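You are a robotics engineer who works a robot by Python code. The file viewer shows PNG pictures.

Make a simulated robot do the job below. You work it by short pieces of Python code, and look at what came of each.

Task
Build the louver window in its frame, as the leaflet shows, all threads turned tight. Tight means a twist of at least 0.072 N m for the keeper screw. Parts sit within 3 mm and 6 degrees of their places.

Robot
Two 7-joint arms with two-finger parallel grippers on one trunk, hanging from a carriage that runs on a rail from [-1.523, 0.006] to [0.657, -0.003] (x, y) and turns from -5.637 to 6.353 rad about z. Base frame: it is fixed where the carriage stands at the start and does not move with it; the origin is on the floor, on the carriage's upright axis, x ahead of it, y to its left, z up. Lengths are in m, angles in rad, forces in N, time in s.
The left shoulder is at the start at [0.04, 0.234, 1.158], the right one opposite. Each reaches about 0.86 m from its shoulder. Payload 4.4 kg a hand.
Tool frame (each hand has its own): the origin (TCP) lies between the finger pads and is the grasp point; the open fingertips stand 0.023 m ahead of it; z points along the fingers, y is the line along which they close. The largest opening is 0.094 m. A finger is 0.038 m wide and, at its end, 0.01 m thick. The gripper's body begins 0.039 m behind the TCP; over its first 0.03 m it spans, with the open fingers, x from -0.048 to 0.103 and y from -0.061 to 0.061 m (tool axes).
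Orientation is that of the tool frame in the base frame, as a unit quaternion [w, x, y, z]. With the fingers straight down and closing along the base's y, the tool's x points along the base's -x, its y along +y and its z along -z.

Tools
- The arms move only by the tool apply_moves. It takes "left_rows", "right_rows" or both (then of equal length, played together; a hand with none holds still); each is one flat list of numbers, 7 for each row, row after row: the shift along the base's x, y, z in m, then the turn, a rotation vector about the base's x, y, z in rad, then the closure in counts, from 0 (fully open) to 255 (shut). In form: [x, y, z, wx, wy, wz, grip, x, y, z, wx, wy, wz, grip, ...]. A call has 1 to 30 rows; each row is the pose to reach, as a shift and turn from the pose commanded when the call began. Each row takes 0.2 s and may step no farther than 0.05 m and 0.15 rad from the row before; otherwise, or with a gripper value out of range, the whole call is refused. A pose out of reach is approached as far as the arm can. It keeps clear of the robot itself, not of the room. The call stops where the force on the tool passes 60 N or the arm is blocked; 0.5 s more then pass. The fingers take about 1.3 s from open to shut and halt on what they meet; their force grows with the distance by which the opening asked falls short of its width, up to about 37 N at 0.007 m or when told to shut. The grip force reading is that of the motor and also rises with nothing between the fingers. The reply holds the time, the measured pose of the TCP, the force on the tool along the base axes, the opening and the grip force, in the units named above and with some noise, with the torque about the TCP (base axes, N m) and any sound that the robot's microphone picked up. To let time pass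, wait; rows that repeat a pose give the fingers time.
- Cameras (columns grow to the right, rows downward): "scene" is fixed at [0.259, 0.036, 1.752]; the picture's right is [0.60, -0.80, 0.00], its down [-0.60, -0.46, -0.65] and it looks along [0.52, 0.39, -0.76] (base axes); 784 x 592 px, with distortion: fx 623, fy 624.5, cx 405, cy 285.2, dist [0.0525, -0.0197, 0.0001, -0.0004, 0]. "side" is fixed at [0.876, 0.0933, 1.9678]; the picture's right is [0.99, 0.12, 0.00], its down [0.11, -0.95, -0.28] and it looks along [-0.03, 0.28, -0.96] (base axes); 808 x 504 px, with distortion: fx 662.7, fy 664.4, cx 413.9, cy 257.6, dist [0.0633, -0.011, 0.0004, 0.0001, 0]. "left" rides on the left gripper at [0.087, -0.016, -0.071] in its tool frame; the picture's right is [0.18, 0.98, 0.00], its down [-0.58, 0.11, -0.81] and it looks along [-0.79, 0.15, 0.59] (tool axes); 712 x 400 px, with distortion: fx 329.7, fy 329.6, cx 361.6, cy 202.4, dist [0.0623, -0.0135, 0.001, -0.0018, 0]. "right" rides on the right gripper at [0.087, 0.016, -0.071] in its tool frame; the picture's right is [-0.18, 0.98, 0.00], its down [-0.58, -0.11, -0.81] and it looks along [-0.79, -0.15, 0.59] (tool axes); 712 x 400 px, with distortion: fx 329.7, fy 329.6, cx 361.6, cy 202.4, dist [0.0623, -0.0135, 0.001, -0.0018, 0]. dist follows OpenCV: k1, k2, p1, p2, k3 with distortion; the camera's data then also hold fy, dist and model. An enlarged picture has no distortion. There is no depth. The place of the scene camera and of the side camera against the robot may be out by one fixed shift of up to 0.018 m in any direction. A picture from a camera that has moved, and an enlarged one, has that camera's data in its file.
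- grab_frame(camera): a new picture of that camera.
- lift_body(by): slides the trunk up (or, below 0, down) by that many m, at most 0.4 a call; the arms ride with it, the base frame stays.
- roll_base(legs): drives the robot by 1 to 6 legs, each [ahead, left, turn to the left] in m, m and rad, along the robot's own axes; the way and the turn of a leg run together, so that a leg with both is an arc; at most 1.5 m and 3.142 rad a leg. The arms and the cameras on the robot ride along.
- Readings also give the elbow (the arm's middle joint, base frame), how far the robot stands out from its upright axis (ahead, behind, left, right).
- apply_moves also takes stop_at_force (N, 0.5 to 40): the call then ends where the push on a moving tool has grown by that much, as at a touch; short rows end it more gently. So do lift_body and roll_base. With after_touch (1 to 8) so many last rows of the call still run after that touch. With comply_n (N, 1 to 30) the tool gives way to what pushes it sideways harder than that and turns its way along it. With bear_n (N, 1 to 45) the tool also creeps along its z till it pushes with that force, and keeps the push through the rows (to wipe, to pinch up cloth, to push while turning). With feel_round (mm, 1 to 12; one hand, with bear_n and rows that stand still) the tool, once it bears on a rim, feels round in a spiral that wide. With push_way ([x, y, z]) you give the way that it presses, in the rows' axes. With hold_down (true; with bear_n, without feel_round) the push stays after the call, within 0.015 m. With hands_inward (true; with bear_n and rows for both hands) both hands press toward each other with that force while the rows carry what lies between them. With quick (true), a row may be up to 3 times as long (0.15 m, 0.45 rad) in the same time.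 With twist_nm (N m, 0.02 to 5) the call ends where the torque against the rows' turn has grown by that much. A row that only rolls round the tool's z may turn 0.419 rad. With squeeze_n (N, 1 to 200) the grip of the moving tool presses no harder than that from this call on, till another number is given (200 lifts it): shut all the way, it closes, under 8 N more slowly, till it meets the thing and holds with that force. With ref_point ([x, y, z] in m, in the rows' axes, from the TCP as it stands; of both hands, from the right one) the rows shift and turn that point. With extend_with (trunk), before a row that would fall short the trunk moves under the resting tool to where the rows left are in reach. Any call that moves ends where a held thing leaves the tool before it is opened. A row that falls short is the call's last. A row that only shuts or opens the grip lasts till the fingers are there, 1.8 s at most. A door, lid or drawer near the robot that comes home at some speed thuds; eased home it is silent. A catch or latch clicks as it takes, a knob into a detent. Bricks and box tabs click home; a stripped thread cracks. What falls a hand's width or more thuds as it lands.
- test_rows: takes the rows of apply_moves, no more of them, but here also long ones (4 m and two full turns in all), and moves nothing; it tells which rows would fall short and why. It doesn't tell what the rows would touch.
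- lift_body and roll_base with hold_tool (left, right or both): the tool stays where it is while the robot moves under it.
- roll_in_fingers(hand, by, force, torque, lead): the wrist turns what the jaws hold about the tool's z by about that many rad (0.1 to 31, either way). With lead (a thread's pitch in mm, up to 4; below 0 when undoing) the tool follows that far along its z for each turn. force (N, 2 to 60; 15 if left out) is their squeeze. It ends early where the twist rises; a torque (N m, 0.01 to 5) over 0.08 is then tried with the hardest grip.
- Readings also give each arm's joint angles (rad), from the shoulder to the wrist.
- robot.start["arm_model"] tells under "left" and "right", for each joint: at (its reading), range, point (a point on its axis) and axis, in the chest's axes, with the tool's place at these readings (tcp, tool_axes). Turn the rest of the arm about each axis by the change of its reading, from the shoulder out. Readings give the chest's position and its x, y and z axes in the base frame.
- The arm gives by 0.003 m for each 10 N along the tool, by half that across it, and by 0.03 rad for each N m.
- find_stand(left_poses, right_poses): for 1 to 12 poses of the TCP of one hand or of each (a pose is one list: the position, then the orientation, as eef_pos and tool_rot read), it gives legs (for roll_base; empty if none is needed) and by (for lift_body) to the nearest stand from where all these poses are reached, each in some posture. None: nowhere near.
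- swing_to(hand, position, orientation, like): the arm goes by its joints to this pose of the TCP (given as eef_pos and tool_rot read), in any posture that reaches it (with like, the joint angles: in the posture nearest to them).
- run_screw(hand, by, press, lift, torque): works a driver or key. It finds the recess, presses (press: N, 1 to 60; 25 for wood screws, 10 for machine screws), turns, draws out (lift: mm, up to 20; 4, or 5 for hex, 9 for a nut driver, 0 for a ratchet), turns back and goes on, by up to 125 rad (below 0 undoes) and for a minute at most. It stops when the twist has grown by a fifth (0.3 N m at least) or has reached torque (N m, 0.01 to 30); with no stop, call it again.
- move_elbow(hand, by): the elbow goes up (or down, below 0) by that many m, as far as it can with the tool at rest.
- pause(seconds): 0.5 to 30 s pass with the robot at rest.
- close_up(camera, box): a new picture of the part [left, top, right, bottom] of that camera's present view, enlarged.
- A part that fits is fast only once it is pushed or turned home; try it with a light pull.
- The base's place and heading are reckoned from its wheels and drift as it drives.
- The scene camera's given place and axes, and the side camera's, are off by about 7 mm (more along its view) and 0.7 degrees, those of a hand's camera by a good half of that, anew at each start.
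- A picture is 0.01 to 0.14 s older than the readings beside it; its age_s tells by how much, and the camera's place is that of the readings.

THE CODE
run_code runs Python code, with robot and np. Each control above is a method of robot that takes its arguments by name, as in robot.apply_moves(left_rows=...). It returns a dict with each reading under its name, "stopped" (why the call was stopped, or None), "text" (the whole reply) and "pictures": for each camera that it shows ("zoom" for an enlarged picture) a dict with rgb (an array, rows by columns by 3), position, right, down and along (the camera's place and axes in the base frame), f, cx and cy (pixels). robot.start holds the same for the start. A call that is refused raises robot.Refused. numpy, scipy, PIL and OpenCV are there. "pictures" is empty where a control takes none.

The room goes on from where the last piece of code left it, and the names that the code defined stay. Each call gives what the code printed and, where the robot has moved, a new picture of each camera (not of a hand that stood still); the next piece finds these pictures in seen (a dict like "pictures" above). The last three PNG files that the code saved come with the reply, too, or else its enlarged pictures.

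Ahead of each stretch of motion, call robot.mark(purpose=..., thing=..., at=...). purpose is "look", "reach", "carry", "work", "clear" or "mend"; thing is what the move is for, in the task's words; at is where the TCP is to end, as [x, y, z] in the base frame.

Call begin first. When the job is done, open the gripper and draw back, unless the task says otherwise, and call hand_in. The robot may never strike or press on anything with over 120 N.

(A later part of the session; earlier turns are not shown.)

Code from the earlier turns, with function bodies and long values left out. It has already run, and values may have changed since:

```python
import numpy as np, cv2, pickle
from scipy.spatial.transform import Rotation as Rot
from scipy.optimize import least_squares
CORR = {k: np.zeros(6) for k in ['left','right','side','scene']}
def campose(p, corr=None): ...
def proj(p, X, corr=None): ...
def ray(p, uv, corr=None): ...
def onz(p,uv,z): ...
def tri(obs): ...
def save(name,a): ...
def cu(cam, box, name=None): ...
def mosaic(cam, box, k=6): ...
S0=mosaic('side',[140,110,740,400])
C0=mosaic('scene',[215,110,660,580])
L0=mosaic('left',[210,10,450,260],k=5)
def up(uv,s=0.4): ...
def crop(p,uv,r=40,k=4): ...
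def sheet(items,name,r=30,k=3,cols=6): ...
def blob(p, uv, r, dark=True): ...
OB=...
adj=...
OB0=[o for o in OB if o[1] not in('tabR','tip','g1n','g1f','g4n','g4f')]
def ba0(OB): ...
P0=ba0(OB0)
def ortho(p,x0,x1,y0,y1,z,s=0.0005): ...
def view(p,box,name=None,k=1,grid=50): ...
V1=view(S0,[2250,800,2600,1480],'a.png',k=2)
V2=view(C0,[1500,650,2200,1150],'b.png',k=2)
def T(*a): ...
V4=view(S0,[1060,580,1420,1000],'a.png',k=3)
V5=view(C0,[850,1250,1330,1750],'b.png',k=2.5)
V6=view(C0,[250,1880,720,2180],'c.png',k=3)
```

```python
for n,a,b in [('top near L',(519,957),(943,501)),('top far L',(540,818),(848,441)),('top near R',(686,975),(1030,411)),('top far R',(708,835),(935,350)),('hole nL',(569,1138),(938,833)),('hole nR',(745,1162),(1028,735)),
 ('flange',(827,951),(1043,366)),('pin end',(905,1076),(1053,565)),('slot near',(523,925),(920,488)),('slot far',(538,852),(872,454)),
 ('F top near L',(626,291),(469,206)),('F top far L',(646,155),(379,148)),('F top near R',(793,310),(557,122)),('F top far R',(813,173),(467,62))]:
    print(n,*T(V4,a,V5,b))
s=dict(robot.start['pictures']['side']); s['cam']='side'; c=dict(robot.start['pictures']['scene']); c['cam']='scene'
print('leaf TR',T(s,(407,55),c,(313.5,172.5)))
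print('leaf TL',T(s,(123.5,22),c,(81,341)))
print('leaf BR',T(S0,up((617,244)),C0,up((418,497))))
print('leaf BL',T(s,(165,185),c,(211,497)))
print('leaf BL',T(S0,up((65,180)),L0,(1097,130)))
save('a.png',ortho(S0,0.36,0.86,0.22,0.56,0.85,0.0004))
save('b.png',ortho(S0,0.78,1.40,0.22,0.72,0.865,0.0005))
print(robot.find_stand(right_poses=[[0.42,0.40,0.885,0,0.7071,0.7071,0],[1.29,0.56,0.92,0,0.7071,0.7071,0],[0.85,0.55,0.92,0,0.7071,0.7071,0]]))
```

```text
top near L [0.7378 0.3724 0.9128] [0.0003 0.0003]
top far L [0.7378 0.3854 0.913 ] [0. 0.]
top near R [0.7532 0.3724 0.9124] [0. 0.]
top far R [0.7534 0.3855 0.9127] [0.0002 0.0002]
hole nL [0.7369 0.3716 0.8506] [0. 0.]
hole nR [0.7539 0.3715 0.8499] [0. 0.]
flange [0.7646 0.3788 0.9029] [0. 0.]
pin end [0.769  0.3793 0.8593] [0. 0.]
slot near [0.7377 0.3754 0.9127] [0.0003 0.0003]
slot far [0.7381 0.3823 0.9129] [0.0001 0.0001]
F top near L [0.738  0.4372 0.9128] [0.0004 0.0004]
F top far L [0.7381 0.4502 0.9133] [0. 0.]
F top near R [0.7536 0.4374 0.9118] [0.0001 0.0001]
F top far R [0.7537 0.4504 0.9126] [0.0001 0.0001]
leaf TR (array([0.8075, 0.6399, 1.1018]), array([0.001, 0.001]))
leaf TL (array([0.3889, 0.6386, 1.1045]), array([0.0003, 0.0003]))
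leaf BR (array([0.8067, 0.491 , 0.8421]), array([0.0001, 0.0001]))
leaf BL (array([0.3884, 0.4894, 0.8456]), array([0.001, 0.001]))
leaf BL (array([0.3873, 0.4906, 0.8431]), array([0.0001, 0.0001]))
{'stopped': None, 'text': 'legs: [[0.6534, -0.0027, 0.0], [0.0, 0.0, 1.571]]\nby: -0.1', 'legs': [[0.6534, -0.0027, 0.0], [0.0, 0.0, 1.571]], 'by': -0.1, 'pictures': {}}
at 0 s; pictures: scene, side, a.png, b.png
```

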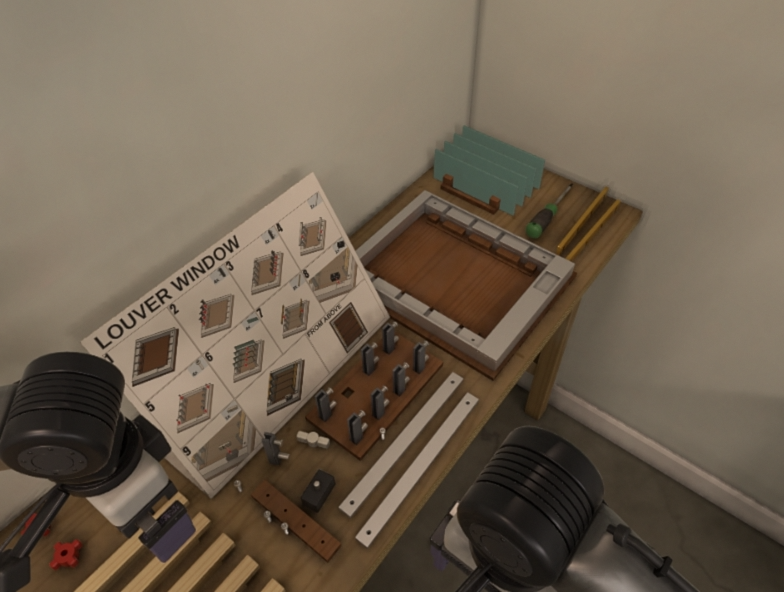

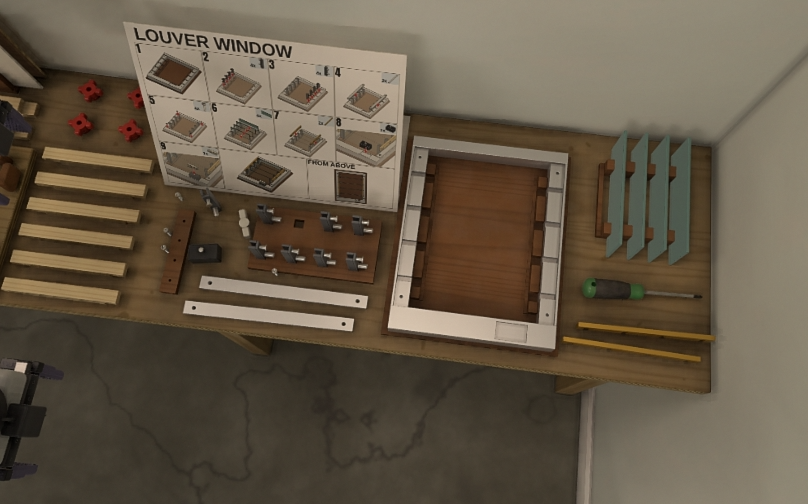

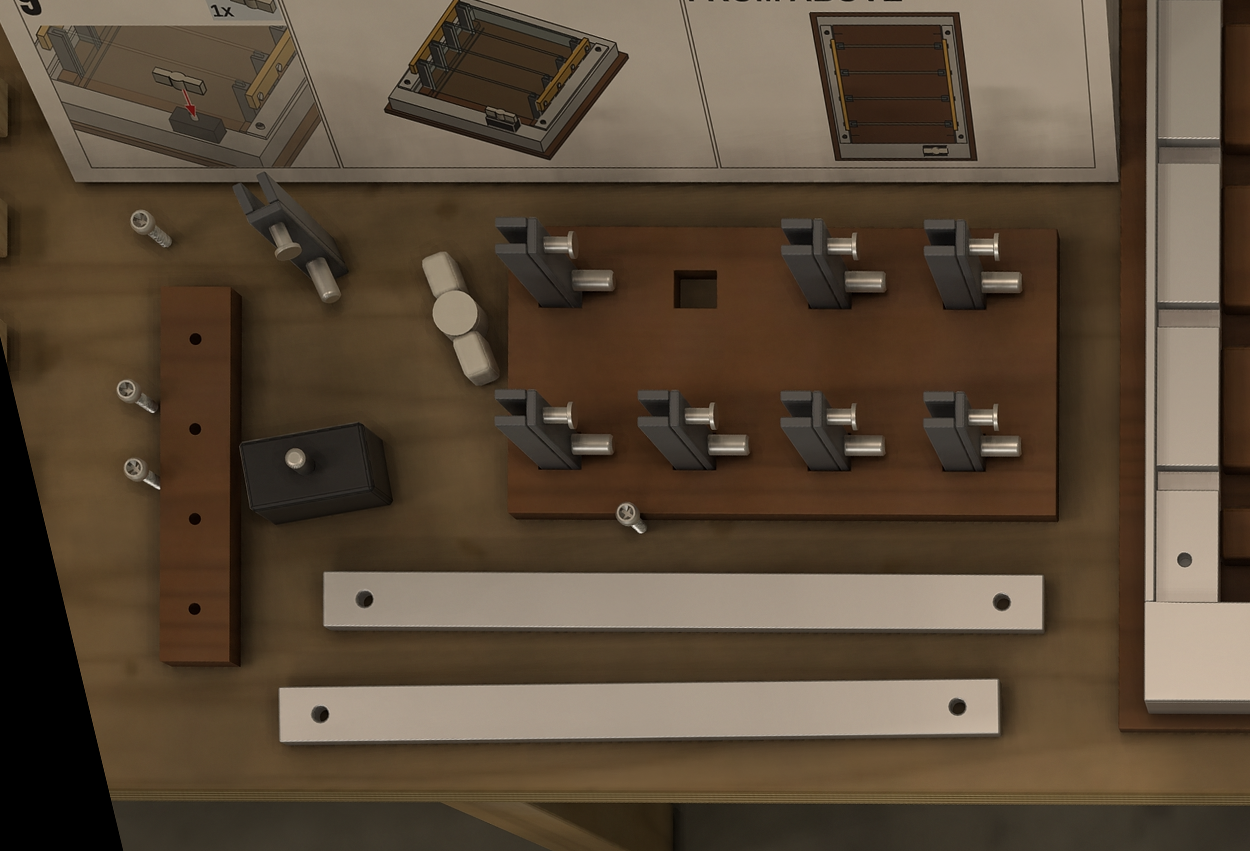

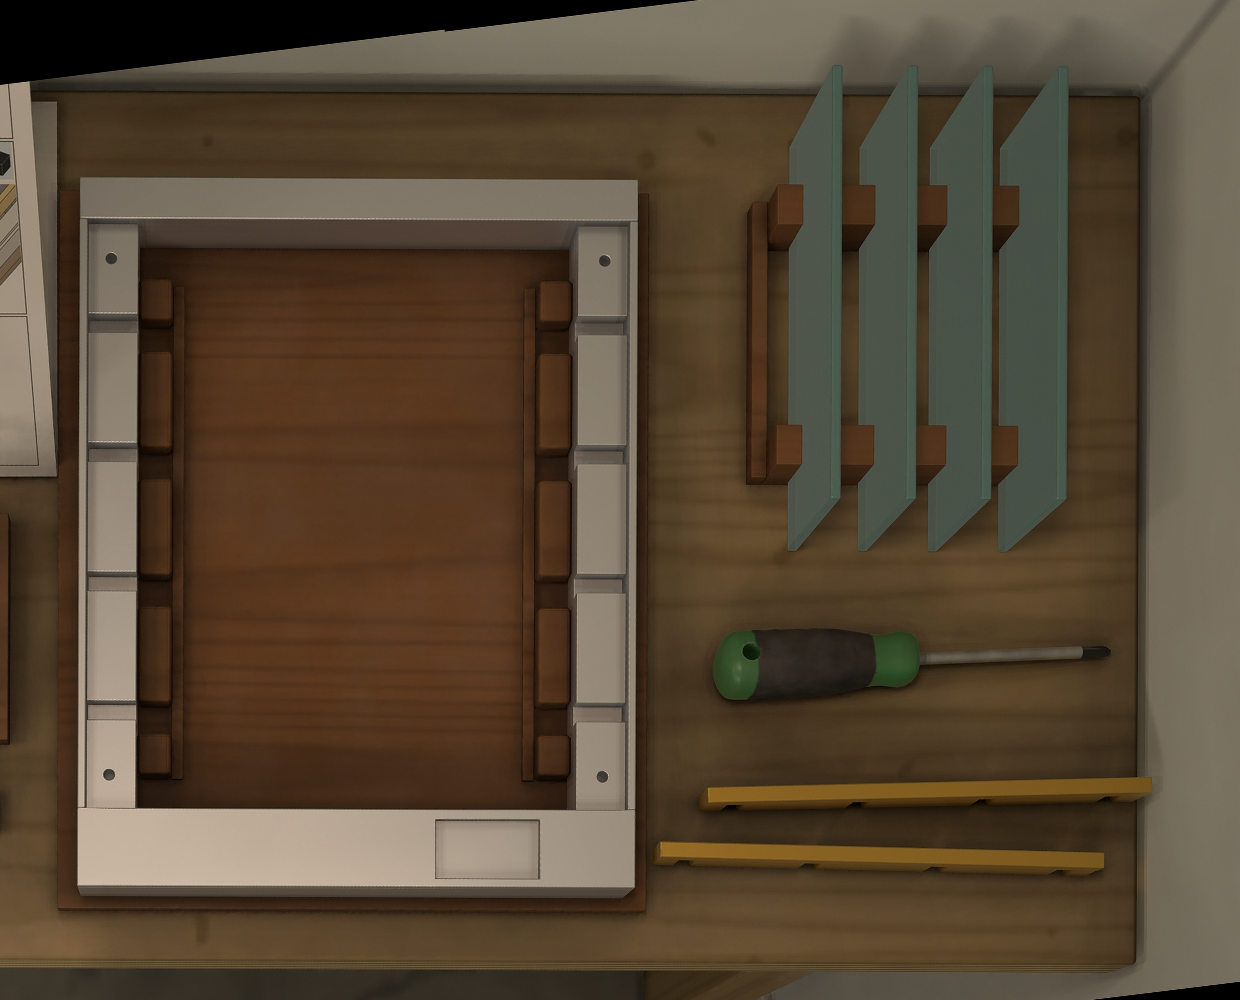

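```python
def plane_of(p,a,b):
    c,d1=ray(p,a); _,d2=ray(p,b); n=np.cross(d1,d2); return n/np.linalg.norm(n),c
n1,c1=plane_of(S0,up((1366,92)),up((1436,18))); n2,c2=plane_of(C0,up((609,44)),up((612,6)))
for z in (0.85,1.0):
    print(np.linalg.solve([n1[:2],n2[:2]],[n1@c1-n1[2]*z,n2@c2-n2[2]*z]))
print('bench corner',onz(S0,up((1361,94)),0.841))
cu('scene',[0,340,230,580],'a.png'); cu('side',[0,340,140,504],'b.png'); cu('side',[0,0,200,220],'c.png')
```

```text
[1.3641 0.687 ]
[1.361  0.6863]
bench corner [1.3596 0.6836 0.841 ]
at 0 s; pictures: a.png, b.png, c.png
```

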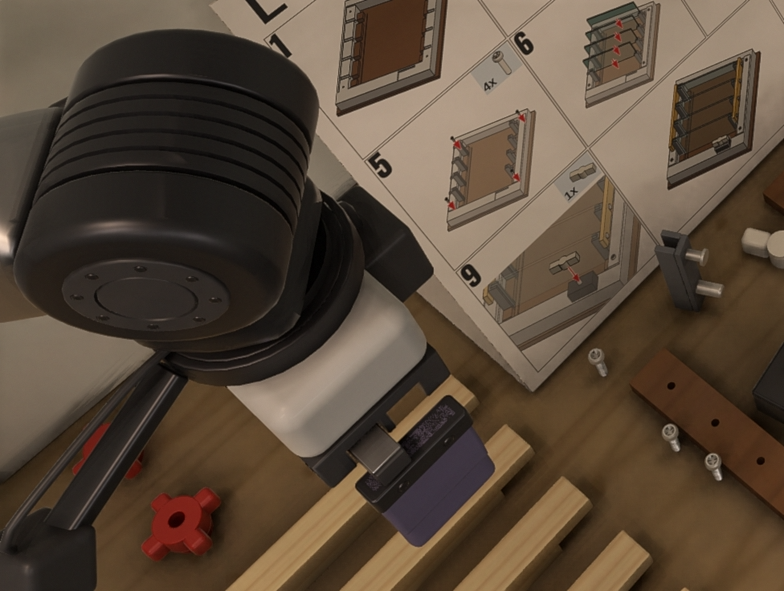

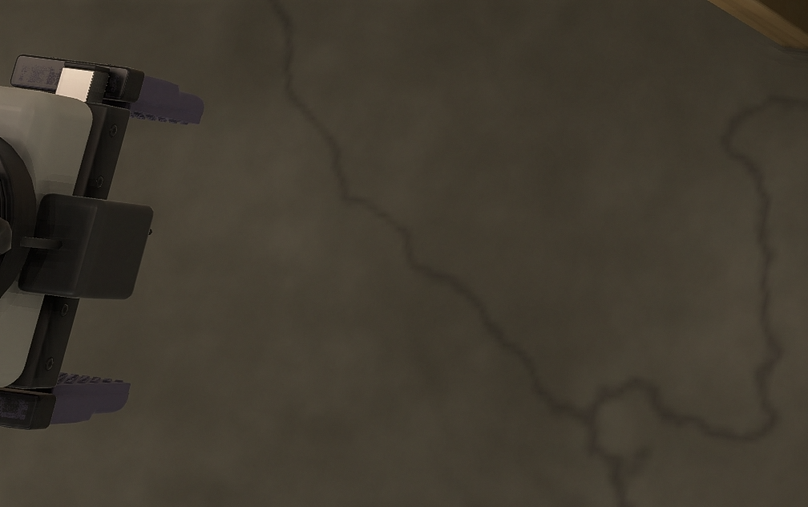

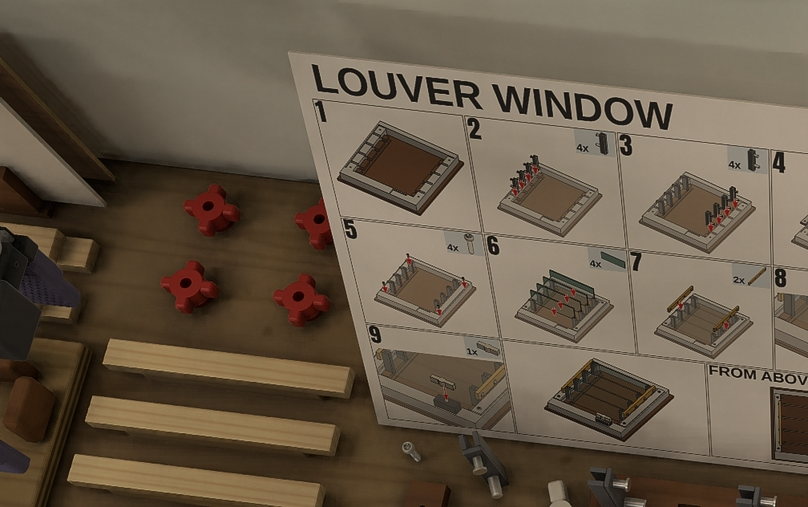

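```python
lib3=r'''
AM=robot.start['arm_model']
def Rv(v): return Rot.from_rotvec(np.asarray(v,float)).as_matrix()
def q2R(q): return Rot.from_quat([q[1],q[2],q[3],q[0]]).as_matrix()
def R2q(R): q=Rot.from_matrix(R).as_quat(); return [float(q[3]),float(q[0]),float(q[1]),float(q[2])]
def rv(R): return Rot.from_matrix(R).as_rotvec()
def fk(h,q,chest):
    m=AM[h]; R=np.eye(3); t=np.zeros(3); pts=[]; axs=[]; cp,cR=chest
    for i in range(7):
        p=np.array(m['point'][i]); a=np.array(m['axis'][i]); a=a/np.linalg.norm(a)
        pts.append(cp+cR@(R@p+t)); axs.append(cR@R@a)
        Q=Rv(a*(q[i]-m['at'][i])); t=R@(p-Q@p)+t; R=R@Q
    return cp+cR@(R@np.array(m['tcp'])+t), cR@R@np.array(m['tool_axes']).T, np.array(pts), np.array(axs)
def chest_of(r): return np.array(r['chest position']), np.array(r['chest axes']).T
def ik(h,p,R,q0,chest,w=0.02):
    lo,hi=np.array(AM[h]['range']).T
    def f(q):
        a,b,_,_=fk(h,q,chest); return np.r_[(a-p)*10,rv(b@R.T),w*(q-q0)]
    s=least_squares(f,np.clip(q0,lo+1e-3,hi-1e-3),bounds=(lo,hi)); return s.x,np.linalg.norm(s.fun[:3])/10,np.linalg.norm(s.fun[3:6])
def down(yaw,tilt=0,roll=0):
    # fingers down; tool x (camera side) points at yaw (deg); tilt>0 leans the hand toward the camera side; roll about tool x
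    c,s=np.cos(np.radians(yaw)),np.sin(np.radians(yaw))
    R=np.array([[c,s,0],[s,-c,0],[0,0,-1.]]).T
    return R@Rv([0,-np.radians(tilt),0])@Rv([np.radians(roll),0,0])
def draw(p,polys,col=(0,255,0),im=None):
    im=p['rgb'].copy() if im is None else im
    for P in polys:
        uv=proj(p,np.asarray(P,float))
        if np.abs(uv).max()<2e4: cv2.polylines(im,[np.round(uv*16).astype(np.int32)],False,col,1,cv2.LINE_AA,4)
    return im
def circ(c,a,r,n=40):
    a=np.asarray(a,float); a=a/np.linalg.norm(a); u=np.cross(a,[0.3,0.5,0.8]); u/=np.linalg.norm(u); v=np.cross(a,u)
    t=np.linspace(0,2*np.pi,n+1)[:,None]; return np.asarray(c)+r*(np.cos(t)*u+np.sin(t)*v)
def boxw(lo,hi,p=np.zeros(3),R=np.eye(3)):
    C=np.array([[x,y,z] for x in(lo[0],hi[0]) for y in(lo[1],hi[1]) for z in(lo[2],hi[2])])@R.T+p
    return [C[[i,j]] for i in range(8) for j in range(i+1,8) if bin(i^j).count('1')==1]
'''
open('lib3.py','w').write(lib3); exec(lib3)
st=robot.start; ch=chest_of(st)
for h,box,nm in (('left',[0,330,250,580],'a.png'),('right',[410,400,700,592],'b.png')):
    p=cu('scene',box); a,R,pts,axs=fk(h,st[h+'_joint angles'],ch)
    print(h,a,st[h+'_eef_pos'])
    w=pts[5]; ax=axs[5]
    polys=[circ(w+ax*d,ax,0.045) for d in(-0.05,0,0.05)]+[[w-ax*0.07,w+ax*0.07]]+[circ(a-R[:,2]*0.107,R[:,2],0.048)]
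    im=draw(p,polys)
    im=draw(p,boxw([-0.019,0.047,-0.02],[0.019,0.057,0.023],a,R)+boxw([-0.019,-0.057,-0.02],[0.019,-0.047,0.023],a,R),(255,255,0),im)
    im=draw(p,boxw([-0.03,-0.045,-0.09],[0.03,0.045,-0.039],a,R),(255,0,0),im)
    save(nm,(255*(im/255.)**0.7))
r=robot.test_rows(left_rows=[-0.1,-0.05,0,0,0,0,0]); print(r['text'], r.keys())
```

```text
left [0.2997 0.3935 1.1511] [0.3005, 0.3925, 1.1504]
right [0.4414 0.0757 1.1769] [0.4423, 0.0753, 1.177]
left hand would fall short: row 1 (row 1: joint 4 at its end (1 is at the shoulder); short by 0.039 m and 0.0 rad; the last pose is in reach with the trunk moved by -0.05 m; with extend_with the robot looks for a place from which the rows are in reach) dict_keys(['stopped', 'text', 'left hand would fall short', 'pictures'])
at 0 s; pictures: scene, side, a.png, b.png
```

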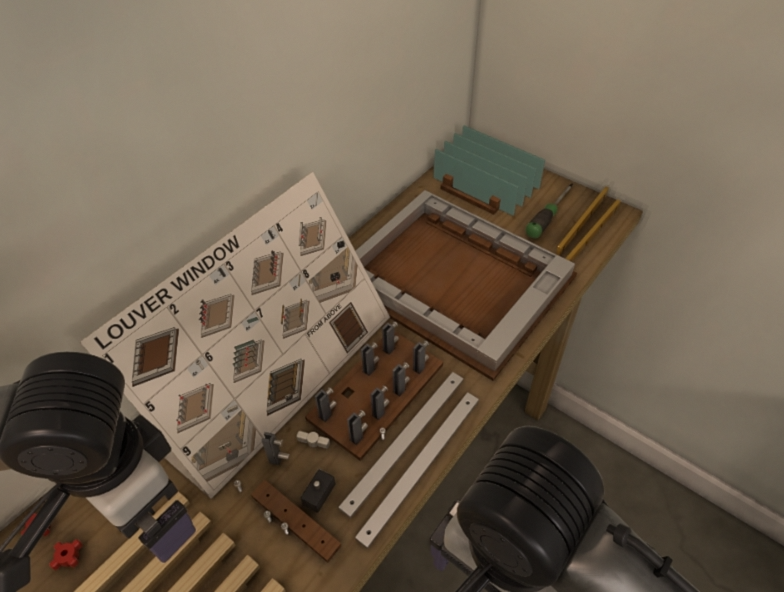

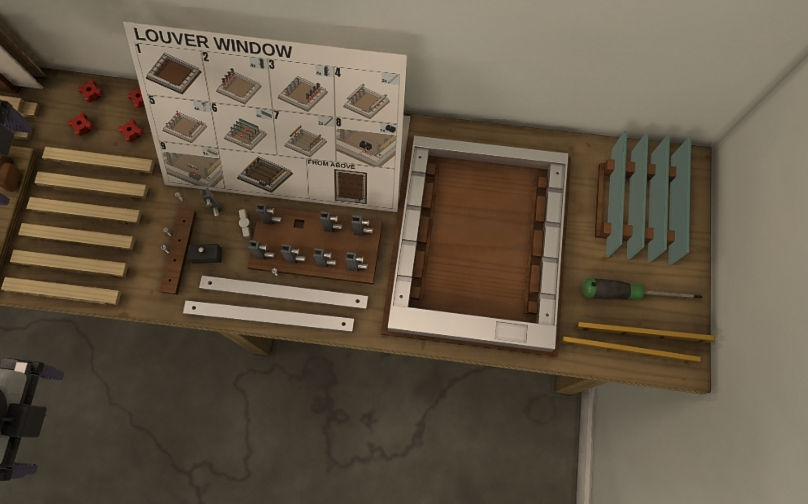

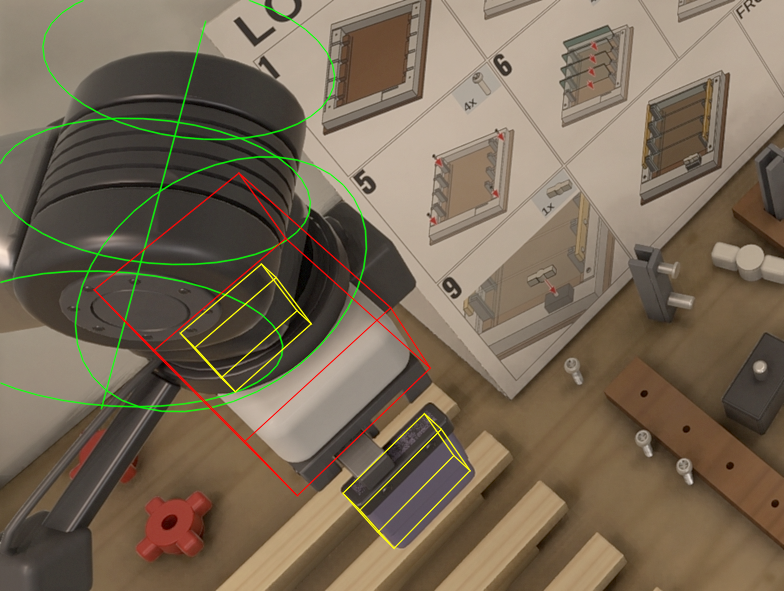

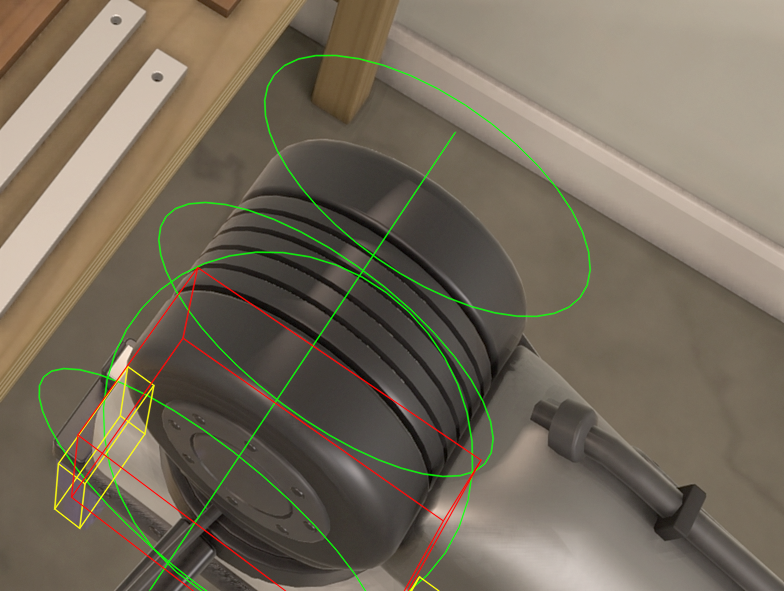

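```python
robot.mark(purpose="reach", thing="first clip", at=[0.582,0.44,1.177])
r=robot.move_elbow(hand='left',by=0.08); print(r['text'])
if r['stands out'][2]<0.672:
    r=robot.roll_base(legs=[[0.6534,-0.0027,0.0],[0,0,1.571]]); print(r['text'])
```

```text
time_s: 1.0
left_eef_pos: [0.3003, 0.3928, 1.1501]
left_tool_rot: [0.0, -0.001, 1.0, 0.001]
left_force: [-0.3, -0.3, -0.5]
left_ft_torque: [0.01, -0.03, 0.02]
left_finger_gap: 0.0941
left_gripper_force: 0.1
left_joint angles: [0.271, 2.011, 0.01, 2.313, 2.084, -1.499, 0.665]
left_elbow: [0.0297, 0.5733, 1.3209]
right_eef_pos: [0.4423, 0.0754, 1.1767]
right_tool_rot: [0.001, 0.0, 1.0, 0.0]
right_force: [-0.7, 0.4, -0.1]
right_ft_torque: [0.01, -0.04, 0.0]
right_finger_gap: 0.0942
right_gripper_force: 0.1
right_joint angles: [1.751, 0.075, -1.274, 1.578, 1.761, -1.874, 1.559]
right_elbow: [0.4081, -0.231, 1.2348]
trunk travel left (down, up): [-0.375, 0.395]
robot x, y, heading: [0.0001, -0.002, -0.001]
stands out: [0.499, 0.094, 0.657, 0.303]
chest position: [-0.0008, 0.0001, 1.1587]
chest axes: [[1.0, 0.0, -0.0001], [0.0, 1.0, 0.0001], [0.0001, -0.0001, 1.0]]
time_s: 8.3
left_eef_pos: [0.265, 0.3059, 1.1505]
left_tool_rot: [0.0, -0.7, 0.714, 0.0]
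left_force: [0.7, -0.6, 0.6]
left_ft_torque: [0.01, 0.0, 0.02]
left_finger_gap: 0.0941
left_gripper_force: 0.1
left_joint angles: [0.274, 2.007, 0.012, 2.313, 2.084, -1.501, 0.667]
left_elbow: [0.0814, 0.0397, 1.3212]
right_eef_pos: [0.5859, 0.441, 1.1752]
right_tool_rot: [0.001, -0.7, 0.714, 0.0]
right_force: [-0.4, -0.2, 0.6]
right_ft_torque: [-0.03, -0.03, -0.02]
right_finger_gap: 0.0942
right_gripper_force: 0.1
right_joint angles: [1.751, 0.075, -1.274, 1.578, 1.761, -1.876, 1.559]
right_elbow: [0.8922, 0.4005, 1.2356]
trunk travel left (down, up): [-0.375, 0.395]
robot x, y, heading: [0.6507, -0.0039, 1.552]
stands out: [0.499, 0.094, 0.658, 0.303]
chest position: [0.6533, -0.0031, 1.1577]
chest axes: [[0.0195, 0.9998, -0.0001], [-0.9998, 0.0195, 0.0002], [0.0002, 0.0001, 1.0]]
at 8 s; pictures: scene, right, left, side
```

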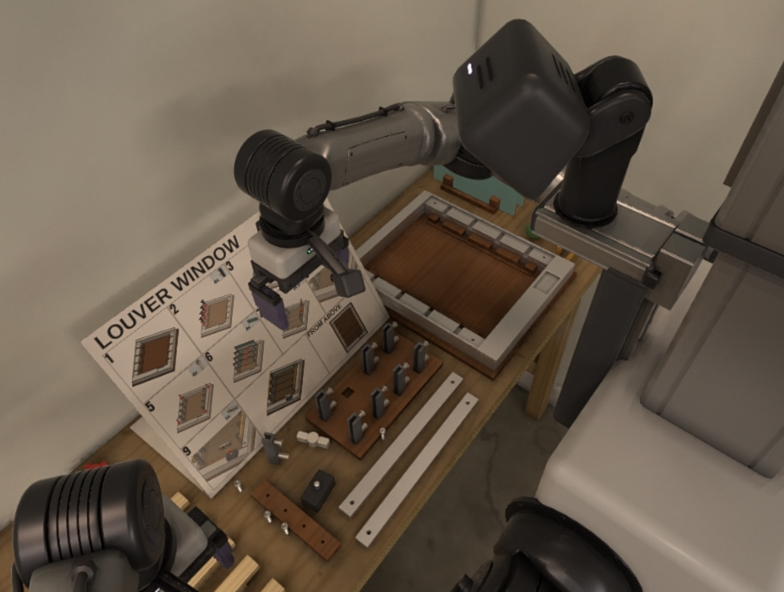

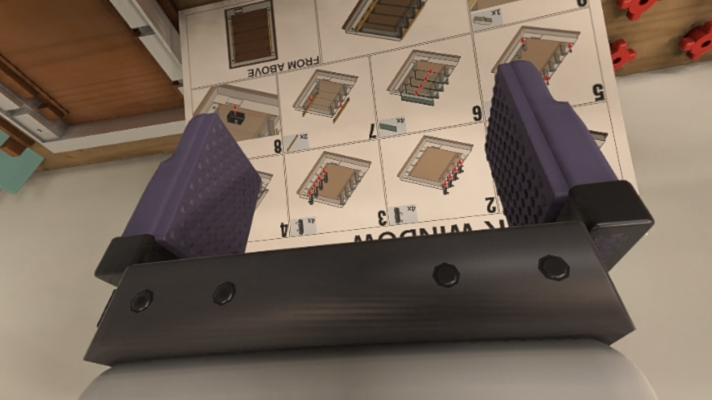

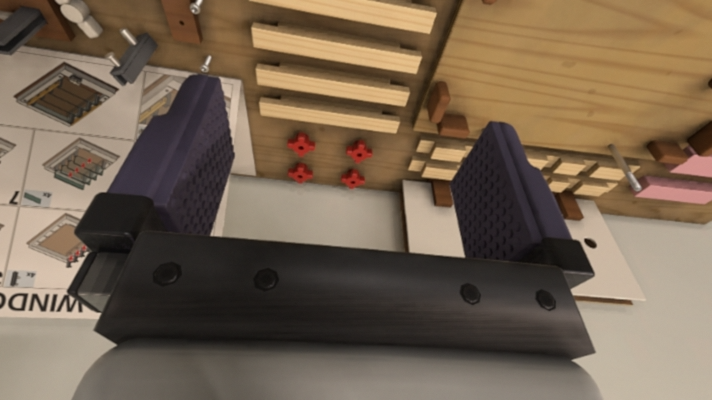

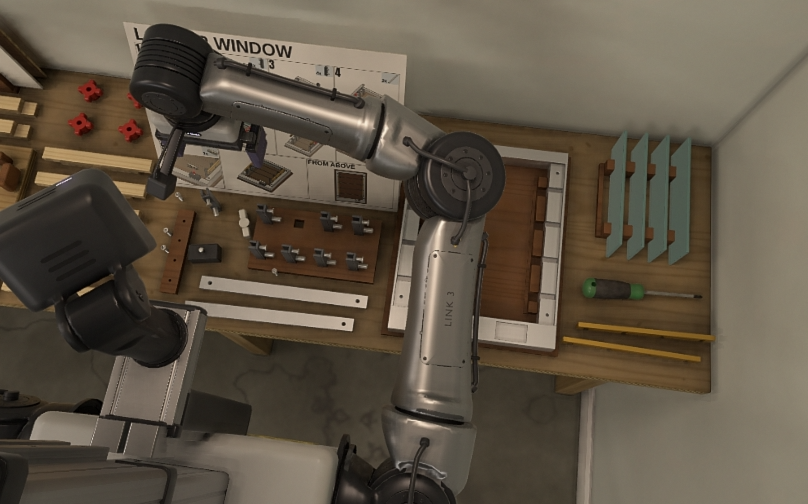

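```python
lib4=r'''
from scipy.ndimage import map_coordinates
import copy
class Geo:
    def __init__(s): s.P=[]; s.T=[]; s.B=[]
    def seg(s,a,b,n,m=0.08):
        a=np.array(a,float); b=np.array(b,float); t=np.linspace(m,1-m,n)[:,None]
        s.P.append(a+(b-a)*t); s.T.append(np.tile((b-a)/np.linalg.norm(b-a),(n,1)))
    def rect(s,x0,x1,y0,y1,z,nx,ny):
        s.seg((x0,y0,z),(x1,y0,z),nx); s.seg((x0,y1,z),(x1,y1,z),nx); s.seg((x0,y0,z),(x0,y1,z),ny); s.seg((x1,y0,z),(x1,y1,z),ny)
    def circ(s,c,r,n=14,ax=2):
        t=np.linspace(0,2*np.pi,n,endpoint=False)[:,None]; E=np.eye(3); u,v=E[(ax+1)%3],E[(ax+2)%3]
        s.P.append(np.array(c,float)+r*(np.cos(t)*u+np.sin(t)*v)); s.T.append(-np.sin(t)*u+np.cos(t)*v)
    def box(s,x0,x1,y0,y1,z0,z1): s.B.append([[min(x0,x1),min(y0,y1),min(z0,z1)],[max(x0,x1),max(y0,y1),max(z0,z1)]])
    def out(s): return np.vstack(s.P)*1e-3,np.vstack(s.T),np.array(s.B,float).reshape(-1,2,3)*1e-3
D=dict(uo=137.5,ul=133.5,uj=109.3,uh=122.3,vh=127.9,ve=144.6,vn=183.4,vf=165.6,pitch=64.,sw=5.,zj=-5.,zs=-13.,zb=-32.5,pu0=38.5,pu1=90.5,pv0=-179.5,pv1=-150.3,rh=2.6,
 ru0=86.,ru1=91.7,rv=124.,zr=-29.3,bu=148.,bv0=-190.,
 hx=110.,hy=58.,kx=14.,ky=75.,kp=36.,kr=2.3,sl=144.,sb=11.3,sh=127.9,sr=3.2,st=6.,cx=7.9,cy=6.6,cs=3.4,cb=3.9,ch=72.)
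def g_frame(D):   # origin: middle of the four holes, at the frame's top
    d=type('d',(),D); g=Geo()
    g.rect(-d.uo,d.uo,-d.vn,d.vf,0,30,36)
    g.seg((-d.ul,-d.ve,0),(d.ul,-d.ve,0),30,.03); g.seg((-d.ul,d.ve,0),(d.ul,d.ve,0),30,.03)
    g.rect(d.pu0,d.pu1,d.pv0,d.pv1,0,8,6)
    vs=[(i-1.5)*d.pitch for i in range(4)]; e=[-d.ve]+[v+k*d.sw for v in vs for k in(-1,1)]+[d.ve]
    for s in(-1,1):
        g.seg((s*d.ul,-d.ve,0),(s*d.ul,d.ve,0),24,.03)
        for i in range(5):
            g.seg((s*d.uj,e[2*i],d.zj),(s*d.uj,e[2*i+1],d.zj),7); g.box(s*d.uj,s*d.ul,e[2*i],e[2*i+1],d.zs,d.zj)
        for v in e[1:-1]: g.seg((s*d.uj,v,d.zj),(s*d.ul,v,d.zj),5,.15)
        for k in(-1,1): g.circ((s*d.uh,k*d.vh,d.zj),d.rh)
        g.box(s*d.uj,s*d.uo,-d.ve,d.ve,d.zb,d.zs); g.box(s*d.ul,s*d.uo,-d.ve,d.ve,d.zb,0)
        eb=[-120]+[v+k*7.5 for v in vs for k in(-1,1)]+[120]
        for i in range(5): g.box(s*92,s*108.5,eb[2*i],eb[2*i+1],d.zb,-18)
    g.box(-d.uo,d.uo,-d.vn,-d.ve,d.zb,0); g.box(-d.uo,d.uo,d.ve,d.vf,d.zb,0)
    return g.out()
def g_holder(D):
    d=type('d',(),D); g=Geo(); g.rect(-d.hx,d.hx,-d.hy,d.hy,0,24,14); g.box(-d.hx,d.hx,-d.hy,d.hy,-9,0); return g.out()
def g_rack(D):
    d=type('d',(),D); g=Geo(); g.rect(-d.kx,d.kx,-d.ky,d.ky,0,5,14); g.box(-d.kx,d.kx,-d.ky,d.ky,-9,0)
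    for i in range(4): g.circ((0,(i-1.5)*d.kp,0),d.kr)
    return g.out()
def g_strip(D):  # origin: middle of the top
    d=type('d',(),D); g=Geo(); g.rect(-d.sl,d.sl,-d.sb,d.sb,0,30,5); g.box(-d.sl,d.sl,-d.sb,d.sb,-d.st,0)
    for k in(-1,1): g.circ((k*d.sh,0,0),d.sr)
    return g.out()
def g_clip(D):   # origin: middle of the top; pins along +x
    d=type('d',(),D); g=Geo()
    g.seg((d.cx,-d.cy,0),(d.cx,d.cy,0),5,.15)
    for s in(-1,1):
        g.seg((-d.cx,s*d.cy,0),(d.cx,s*d.cy,0),5,.15); g.seg((-d.cx,s*d.cs,0),(d.cb,s*d.cs,0),4,.2); g.seg((-d.cx,s*d.cs,0),(-d.cx,s*d.cy,0),2,.35)
        for x in(-d.cx,d.cx): g.seg((x,s*d.cy,0),(x,s*d.cy,-d.ch),14,.05)
        g.seg((-d.cx,s*d.cs,0),(-d.cx,s*d.cs,-d.ch),10,.1)
        g.box(-d.cx,d.cx,s*d.cs,s*d.cy,-d.ch,0)
    g.box(d.cb,d.cx,-d.cy,d.cy,-d.ch,0)
    g.box(d.cx,d.cx+12,-5,5,-15,-5); g.box(d.cx,d.cx+16,-4,4,-57.5,-49.5)
    return g.out()
GEO=dict(frame=g_frame,holder=g_holder,rack=g_rack,strip=g_strip,clip=g_clip)
def pose2(x): return np.array(x[:3]), Rv([x[3],x[4],0])@Rv([0,0,x[5]])
def hit(c,X,B,p,R,eps=0.0004):
    if len(B)==0: return np.zeros(len(X),bool)
    o=(c-p)@R; d=(X-p)@R-o; d=np.where(np.abs(d)<1e-12,1e-12,d)
    t0=((B[:,0]+eps-o)[None]/d[:,None]); t1=((B[:,1]-eps-o)[None]/d[:,None])
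    a=np.minimum(t0,t1).max(2); b=np.maximum(t0,t1).min(2)
    return ((a<b)&(a<1)&(b>0)).any(1)
def handboxes(gap):
    g=gap/2; B=[[[-.024,-.05,-.12],[.024,.05,-.030]],[[.06,-.02,-.2],[.11,.035,-.085]]]
    for s in(-1,1):
        for (x,y1,z0,z1) in((.0205,.0125,0.0,.0245),(.0205,.016,-.024,.003),(.023,.017,-.04,-.018)):
            ys=sorted([s*(g-.0012),s*(g+y1)]); B.append([[-x,ys[0],z0],[x,ys[1],z1]])
    return np.array(B)
LEAF=[np.array([0.597,0.491,0.841]),Rv([0,0,-0.004])@Rv([-np.radians(30),0,0]),np.array([[[-.212,-.002,-.002],[.212,.15,.304]]])]
def occluded(p,X,objs,skip=()):
    R,c=campose(p); m=hit(c,X,LEAF[2],LEAF[0],LEAF[1])
    for n,(k,x) in objs.items():
        if n in skip: continue
        B=GEO[k](D)[2]; a,Q=pose2(x); m|=hit(c,X,B,a,Q)
        m2=hit(c,X+(c-X)/np.linalg.norm(c-X,axis=1,keepdims=True)*0.008,B,a,Q,-0.0003); m|=m2
    for (a,Q,gap) in p.get('hands',[]):
        B=handboxes(gap)
        if p['cam'] in('left','right') and np.linalg.norm(a-c)<0.13: B=np.delete(B,1,0)
        m|=hit(c,X,B,a,Q,0)
    return m
def gray(p):
    if '_g' not in p:
        a=p['rgb'].astype(np.float32); p['_g']=[cv2.GaussianBlur(np.log(a[...,i]+25),(0,0),0.9) for i in range(3)]
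        p['_ok']=cv2.erode((p['rgb'].max(2)>2).astype(np.uint8),np.ones((9,9),np.uint8))
    return p['_g']
def search(p,X,Tn,rng_mm,thr=0.012):
    R,c=campose(p); z=(X-c)@R[:,2]; uv=proj(p,X); t=proj(p,X+Tn*1e-4)-uv; ln=np.linalg.norm(t,axis=1); t/=ln[:,None]+1e-12
    n=np.stack([-t[:,1],t[:,0]],1); ppm=p['f']/np.maximum(z,1e-3)*1e-3; H,W=p['rgb'].shape[:2]; G=gray(p)
    ok=(z>0.03)&(uv[:,0]>6)&(uv[:,0]<W-6)&(uv[:,1]>6)&(uv[:,1]<H-6)&(ln>0.025*ppm)
    N=41; rr=np.maximum(rng_mm*ppm,2.0); s=np.linspace(-1,1,N)[None]*rr[:,None]; gsum=0
    for ch in range(3):
        d=0
        for k in(-2.5,0,2.5):
            Q=uv[:,None]+n[:,None]*s[...,None]+t[:,None]*k
            A=Q+n[:,None]*0.7; Bq=Q-n[:,None]*0.7
            d=d+map_coordinates(G[ch],[A[...,1],A[...,0]],order=1,mode='nearest')-map_coordinates(G[ch],[Bq[...,1],Bq[...,0]],order=1,mode='nearest')
        gsum=gsum+(d/4.2)**2
    g=np.sqrt(gsum/3); gw=g*(1-0.45*np.linspace(-1,1,N)**2)[None]; i=gw.argmax(1); j=np.arange(len(X))
    ok&=(i>0)&(i<N-1)&(g[j,i]>thr); i=np.clip(i,1,N-2)
    a,b,cc=g[j,i-1],g[j,i],g[j,i+1]; off=np.clip(0.5*(a-cc)/np.minimum(a-2*b+cc,-1e-9),-1,1)
    m=uv+n*(s[j,i]+off*2*rr/(N-1))[:,None]
    ok&=p['_ok'][np.clip(m[:,1],0,H-1).astype(int),np.clip(m[:,0],0,W-1).astype(int)]>0
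    return ok,m,n,ppm
def world(k,x,Dd=None):
    P,Tn,B=GEO[k](D if Dd is None else Dd); a,Q=pose2(x); return P@Q.T+a,Tn@Q.T
def assoc(p,objs,names,rng,thr=0.012):
    out=[]
    for nme in names:
        k,x=objs[nme]; X,Tn=world(k,x); ok,m,n,ppm=search(p,X,Tn,rng,thr)
        if ok.sum()==0: continue
        ok&=~occluded(p,X,objs); i=np.where(ok)[0]
        if len(i): out.append((nme,i,m[i],n[i],ppm[i]))
    return out
def overlay(p,objs,names,name=None,box=None,k=1):
    q=view(p,box if box is not None else [0,0,p['rgb'].shape[1],p['rgb'].shape[0]],None,k); im=q['rgb'].copy()
    for nme in names:
        kk,x=objs[nme]; X,Tn=world(kk,x); R,c=campose(q); v=~occluded(q,X,objs)&((X-c)@R[:,2]>0.03)
        im=draw(q,[[a-t*.0005,a+t*.0005] for a,t in zip(X[v],Tn[v])],(0,255,0),im)
    if name: save(name,im)
    return q
'''
open('lib4.py','w').write(lib4); exec(lib4)
y0=-0.0043
OBJ=dict(frame=['frame',np.array([0.95745,0.45785,0.880,0,0,y0])],holder=['holder',np.array([0.673,0.4105,0.8503,0,0,y0])],rack=['rack',np.array([0.438,0.3705,0.8504,0,0,y0])],
 sA=['strip',np.r_[(P0['sA1']+P0['sA2'])/2,0,0,-0.0047]],sB=['strip',np.r_[(P0['sB1']+P0['sB2'])/2,0,0,0.0113]])
for i in range(4):
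    for j in range(2):
        if (i,j)!=(1,1): OBJ['c%d%d'%(i,j)]=['clip',np.array([0.7456-0.057*(3-i)+0.0003*j,0.3789+0.065*j+0.00025*(3-i),0.9128,0,0,y0])]
V7=view(S0,[330,440,560,680],'c.png',k=4)
a=T(V7,(155,200),V6,(100,285)); b=T(V7,(300,130),V6,(150,133)); print(a,b)
overlay(S0,OBJ,list(OBJ),'a.png',[100,500,1600,1400]); overlay(C0,OBJ,list(OBJ),'b.png',[450,450,2200,2200],0.8)
r=robot.grab_frame(camera='right'); print(r.keys(), r['text'])
for i in range(4):
    r=robot.grab_frame(camera='right'); print(r['pictures']['right']['position'],r['pictures']['right']['along'],r.get('right_eef_pos'))
```

```text
(array([0.4774, 0.4623, 0.9115]), array([0.0009, 0.0009])) (array([0.4881, 0.4669, 0.9157]), array([0.0006, 0.0006]))
dict_keys(['stopped', 'text', 'taken', 'pictures']) taken
[0.5682 0.3549 1.2465] [ 0.1651  0.7897 -0.5909] None
[0.5682 0.3549 1.2465] [ 0.1651  0.7897 -0.5909] None
[0.5682 0.3549 1.2465] [ 0.1651  0.7897 -0.5909] None
[0.5682 0.3549 1.2465] [ 0.1651  0.7897 -0.5909] None
at 8 s; pictures: c.png, a.png, b.png
```

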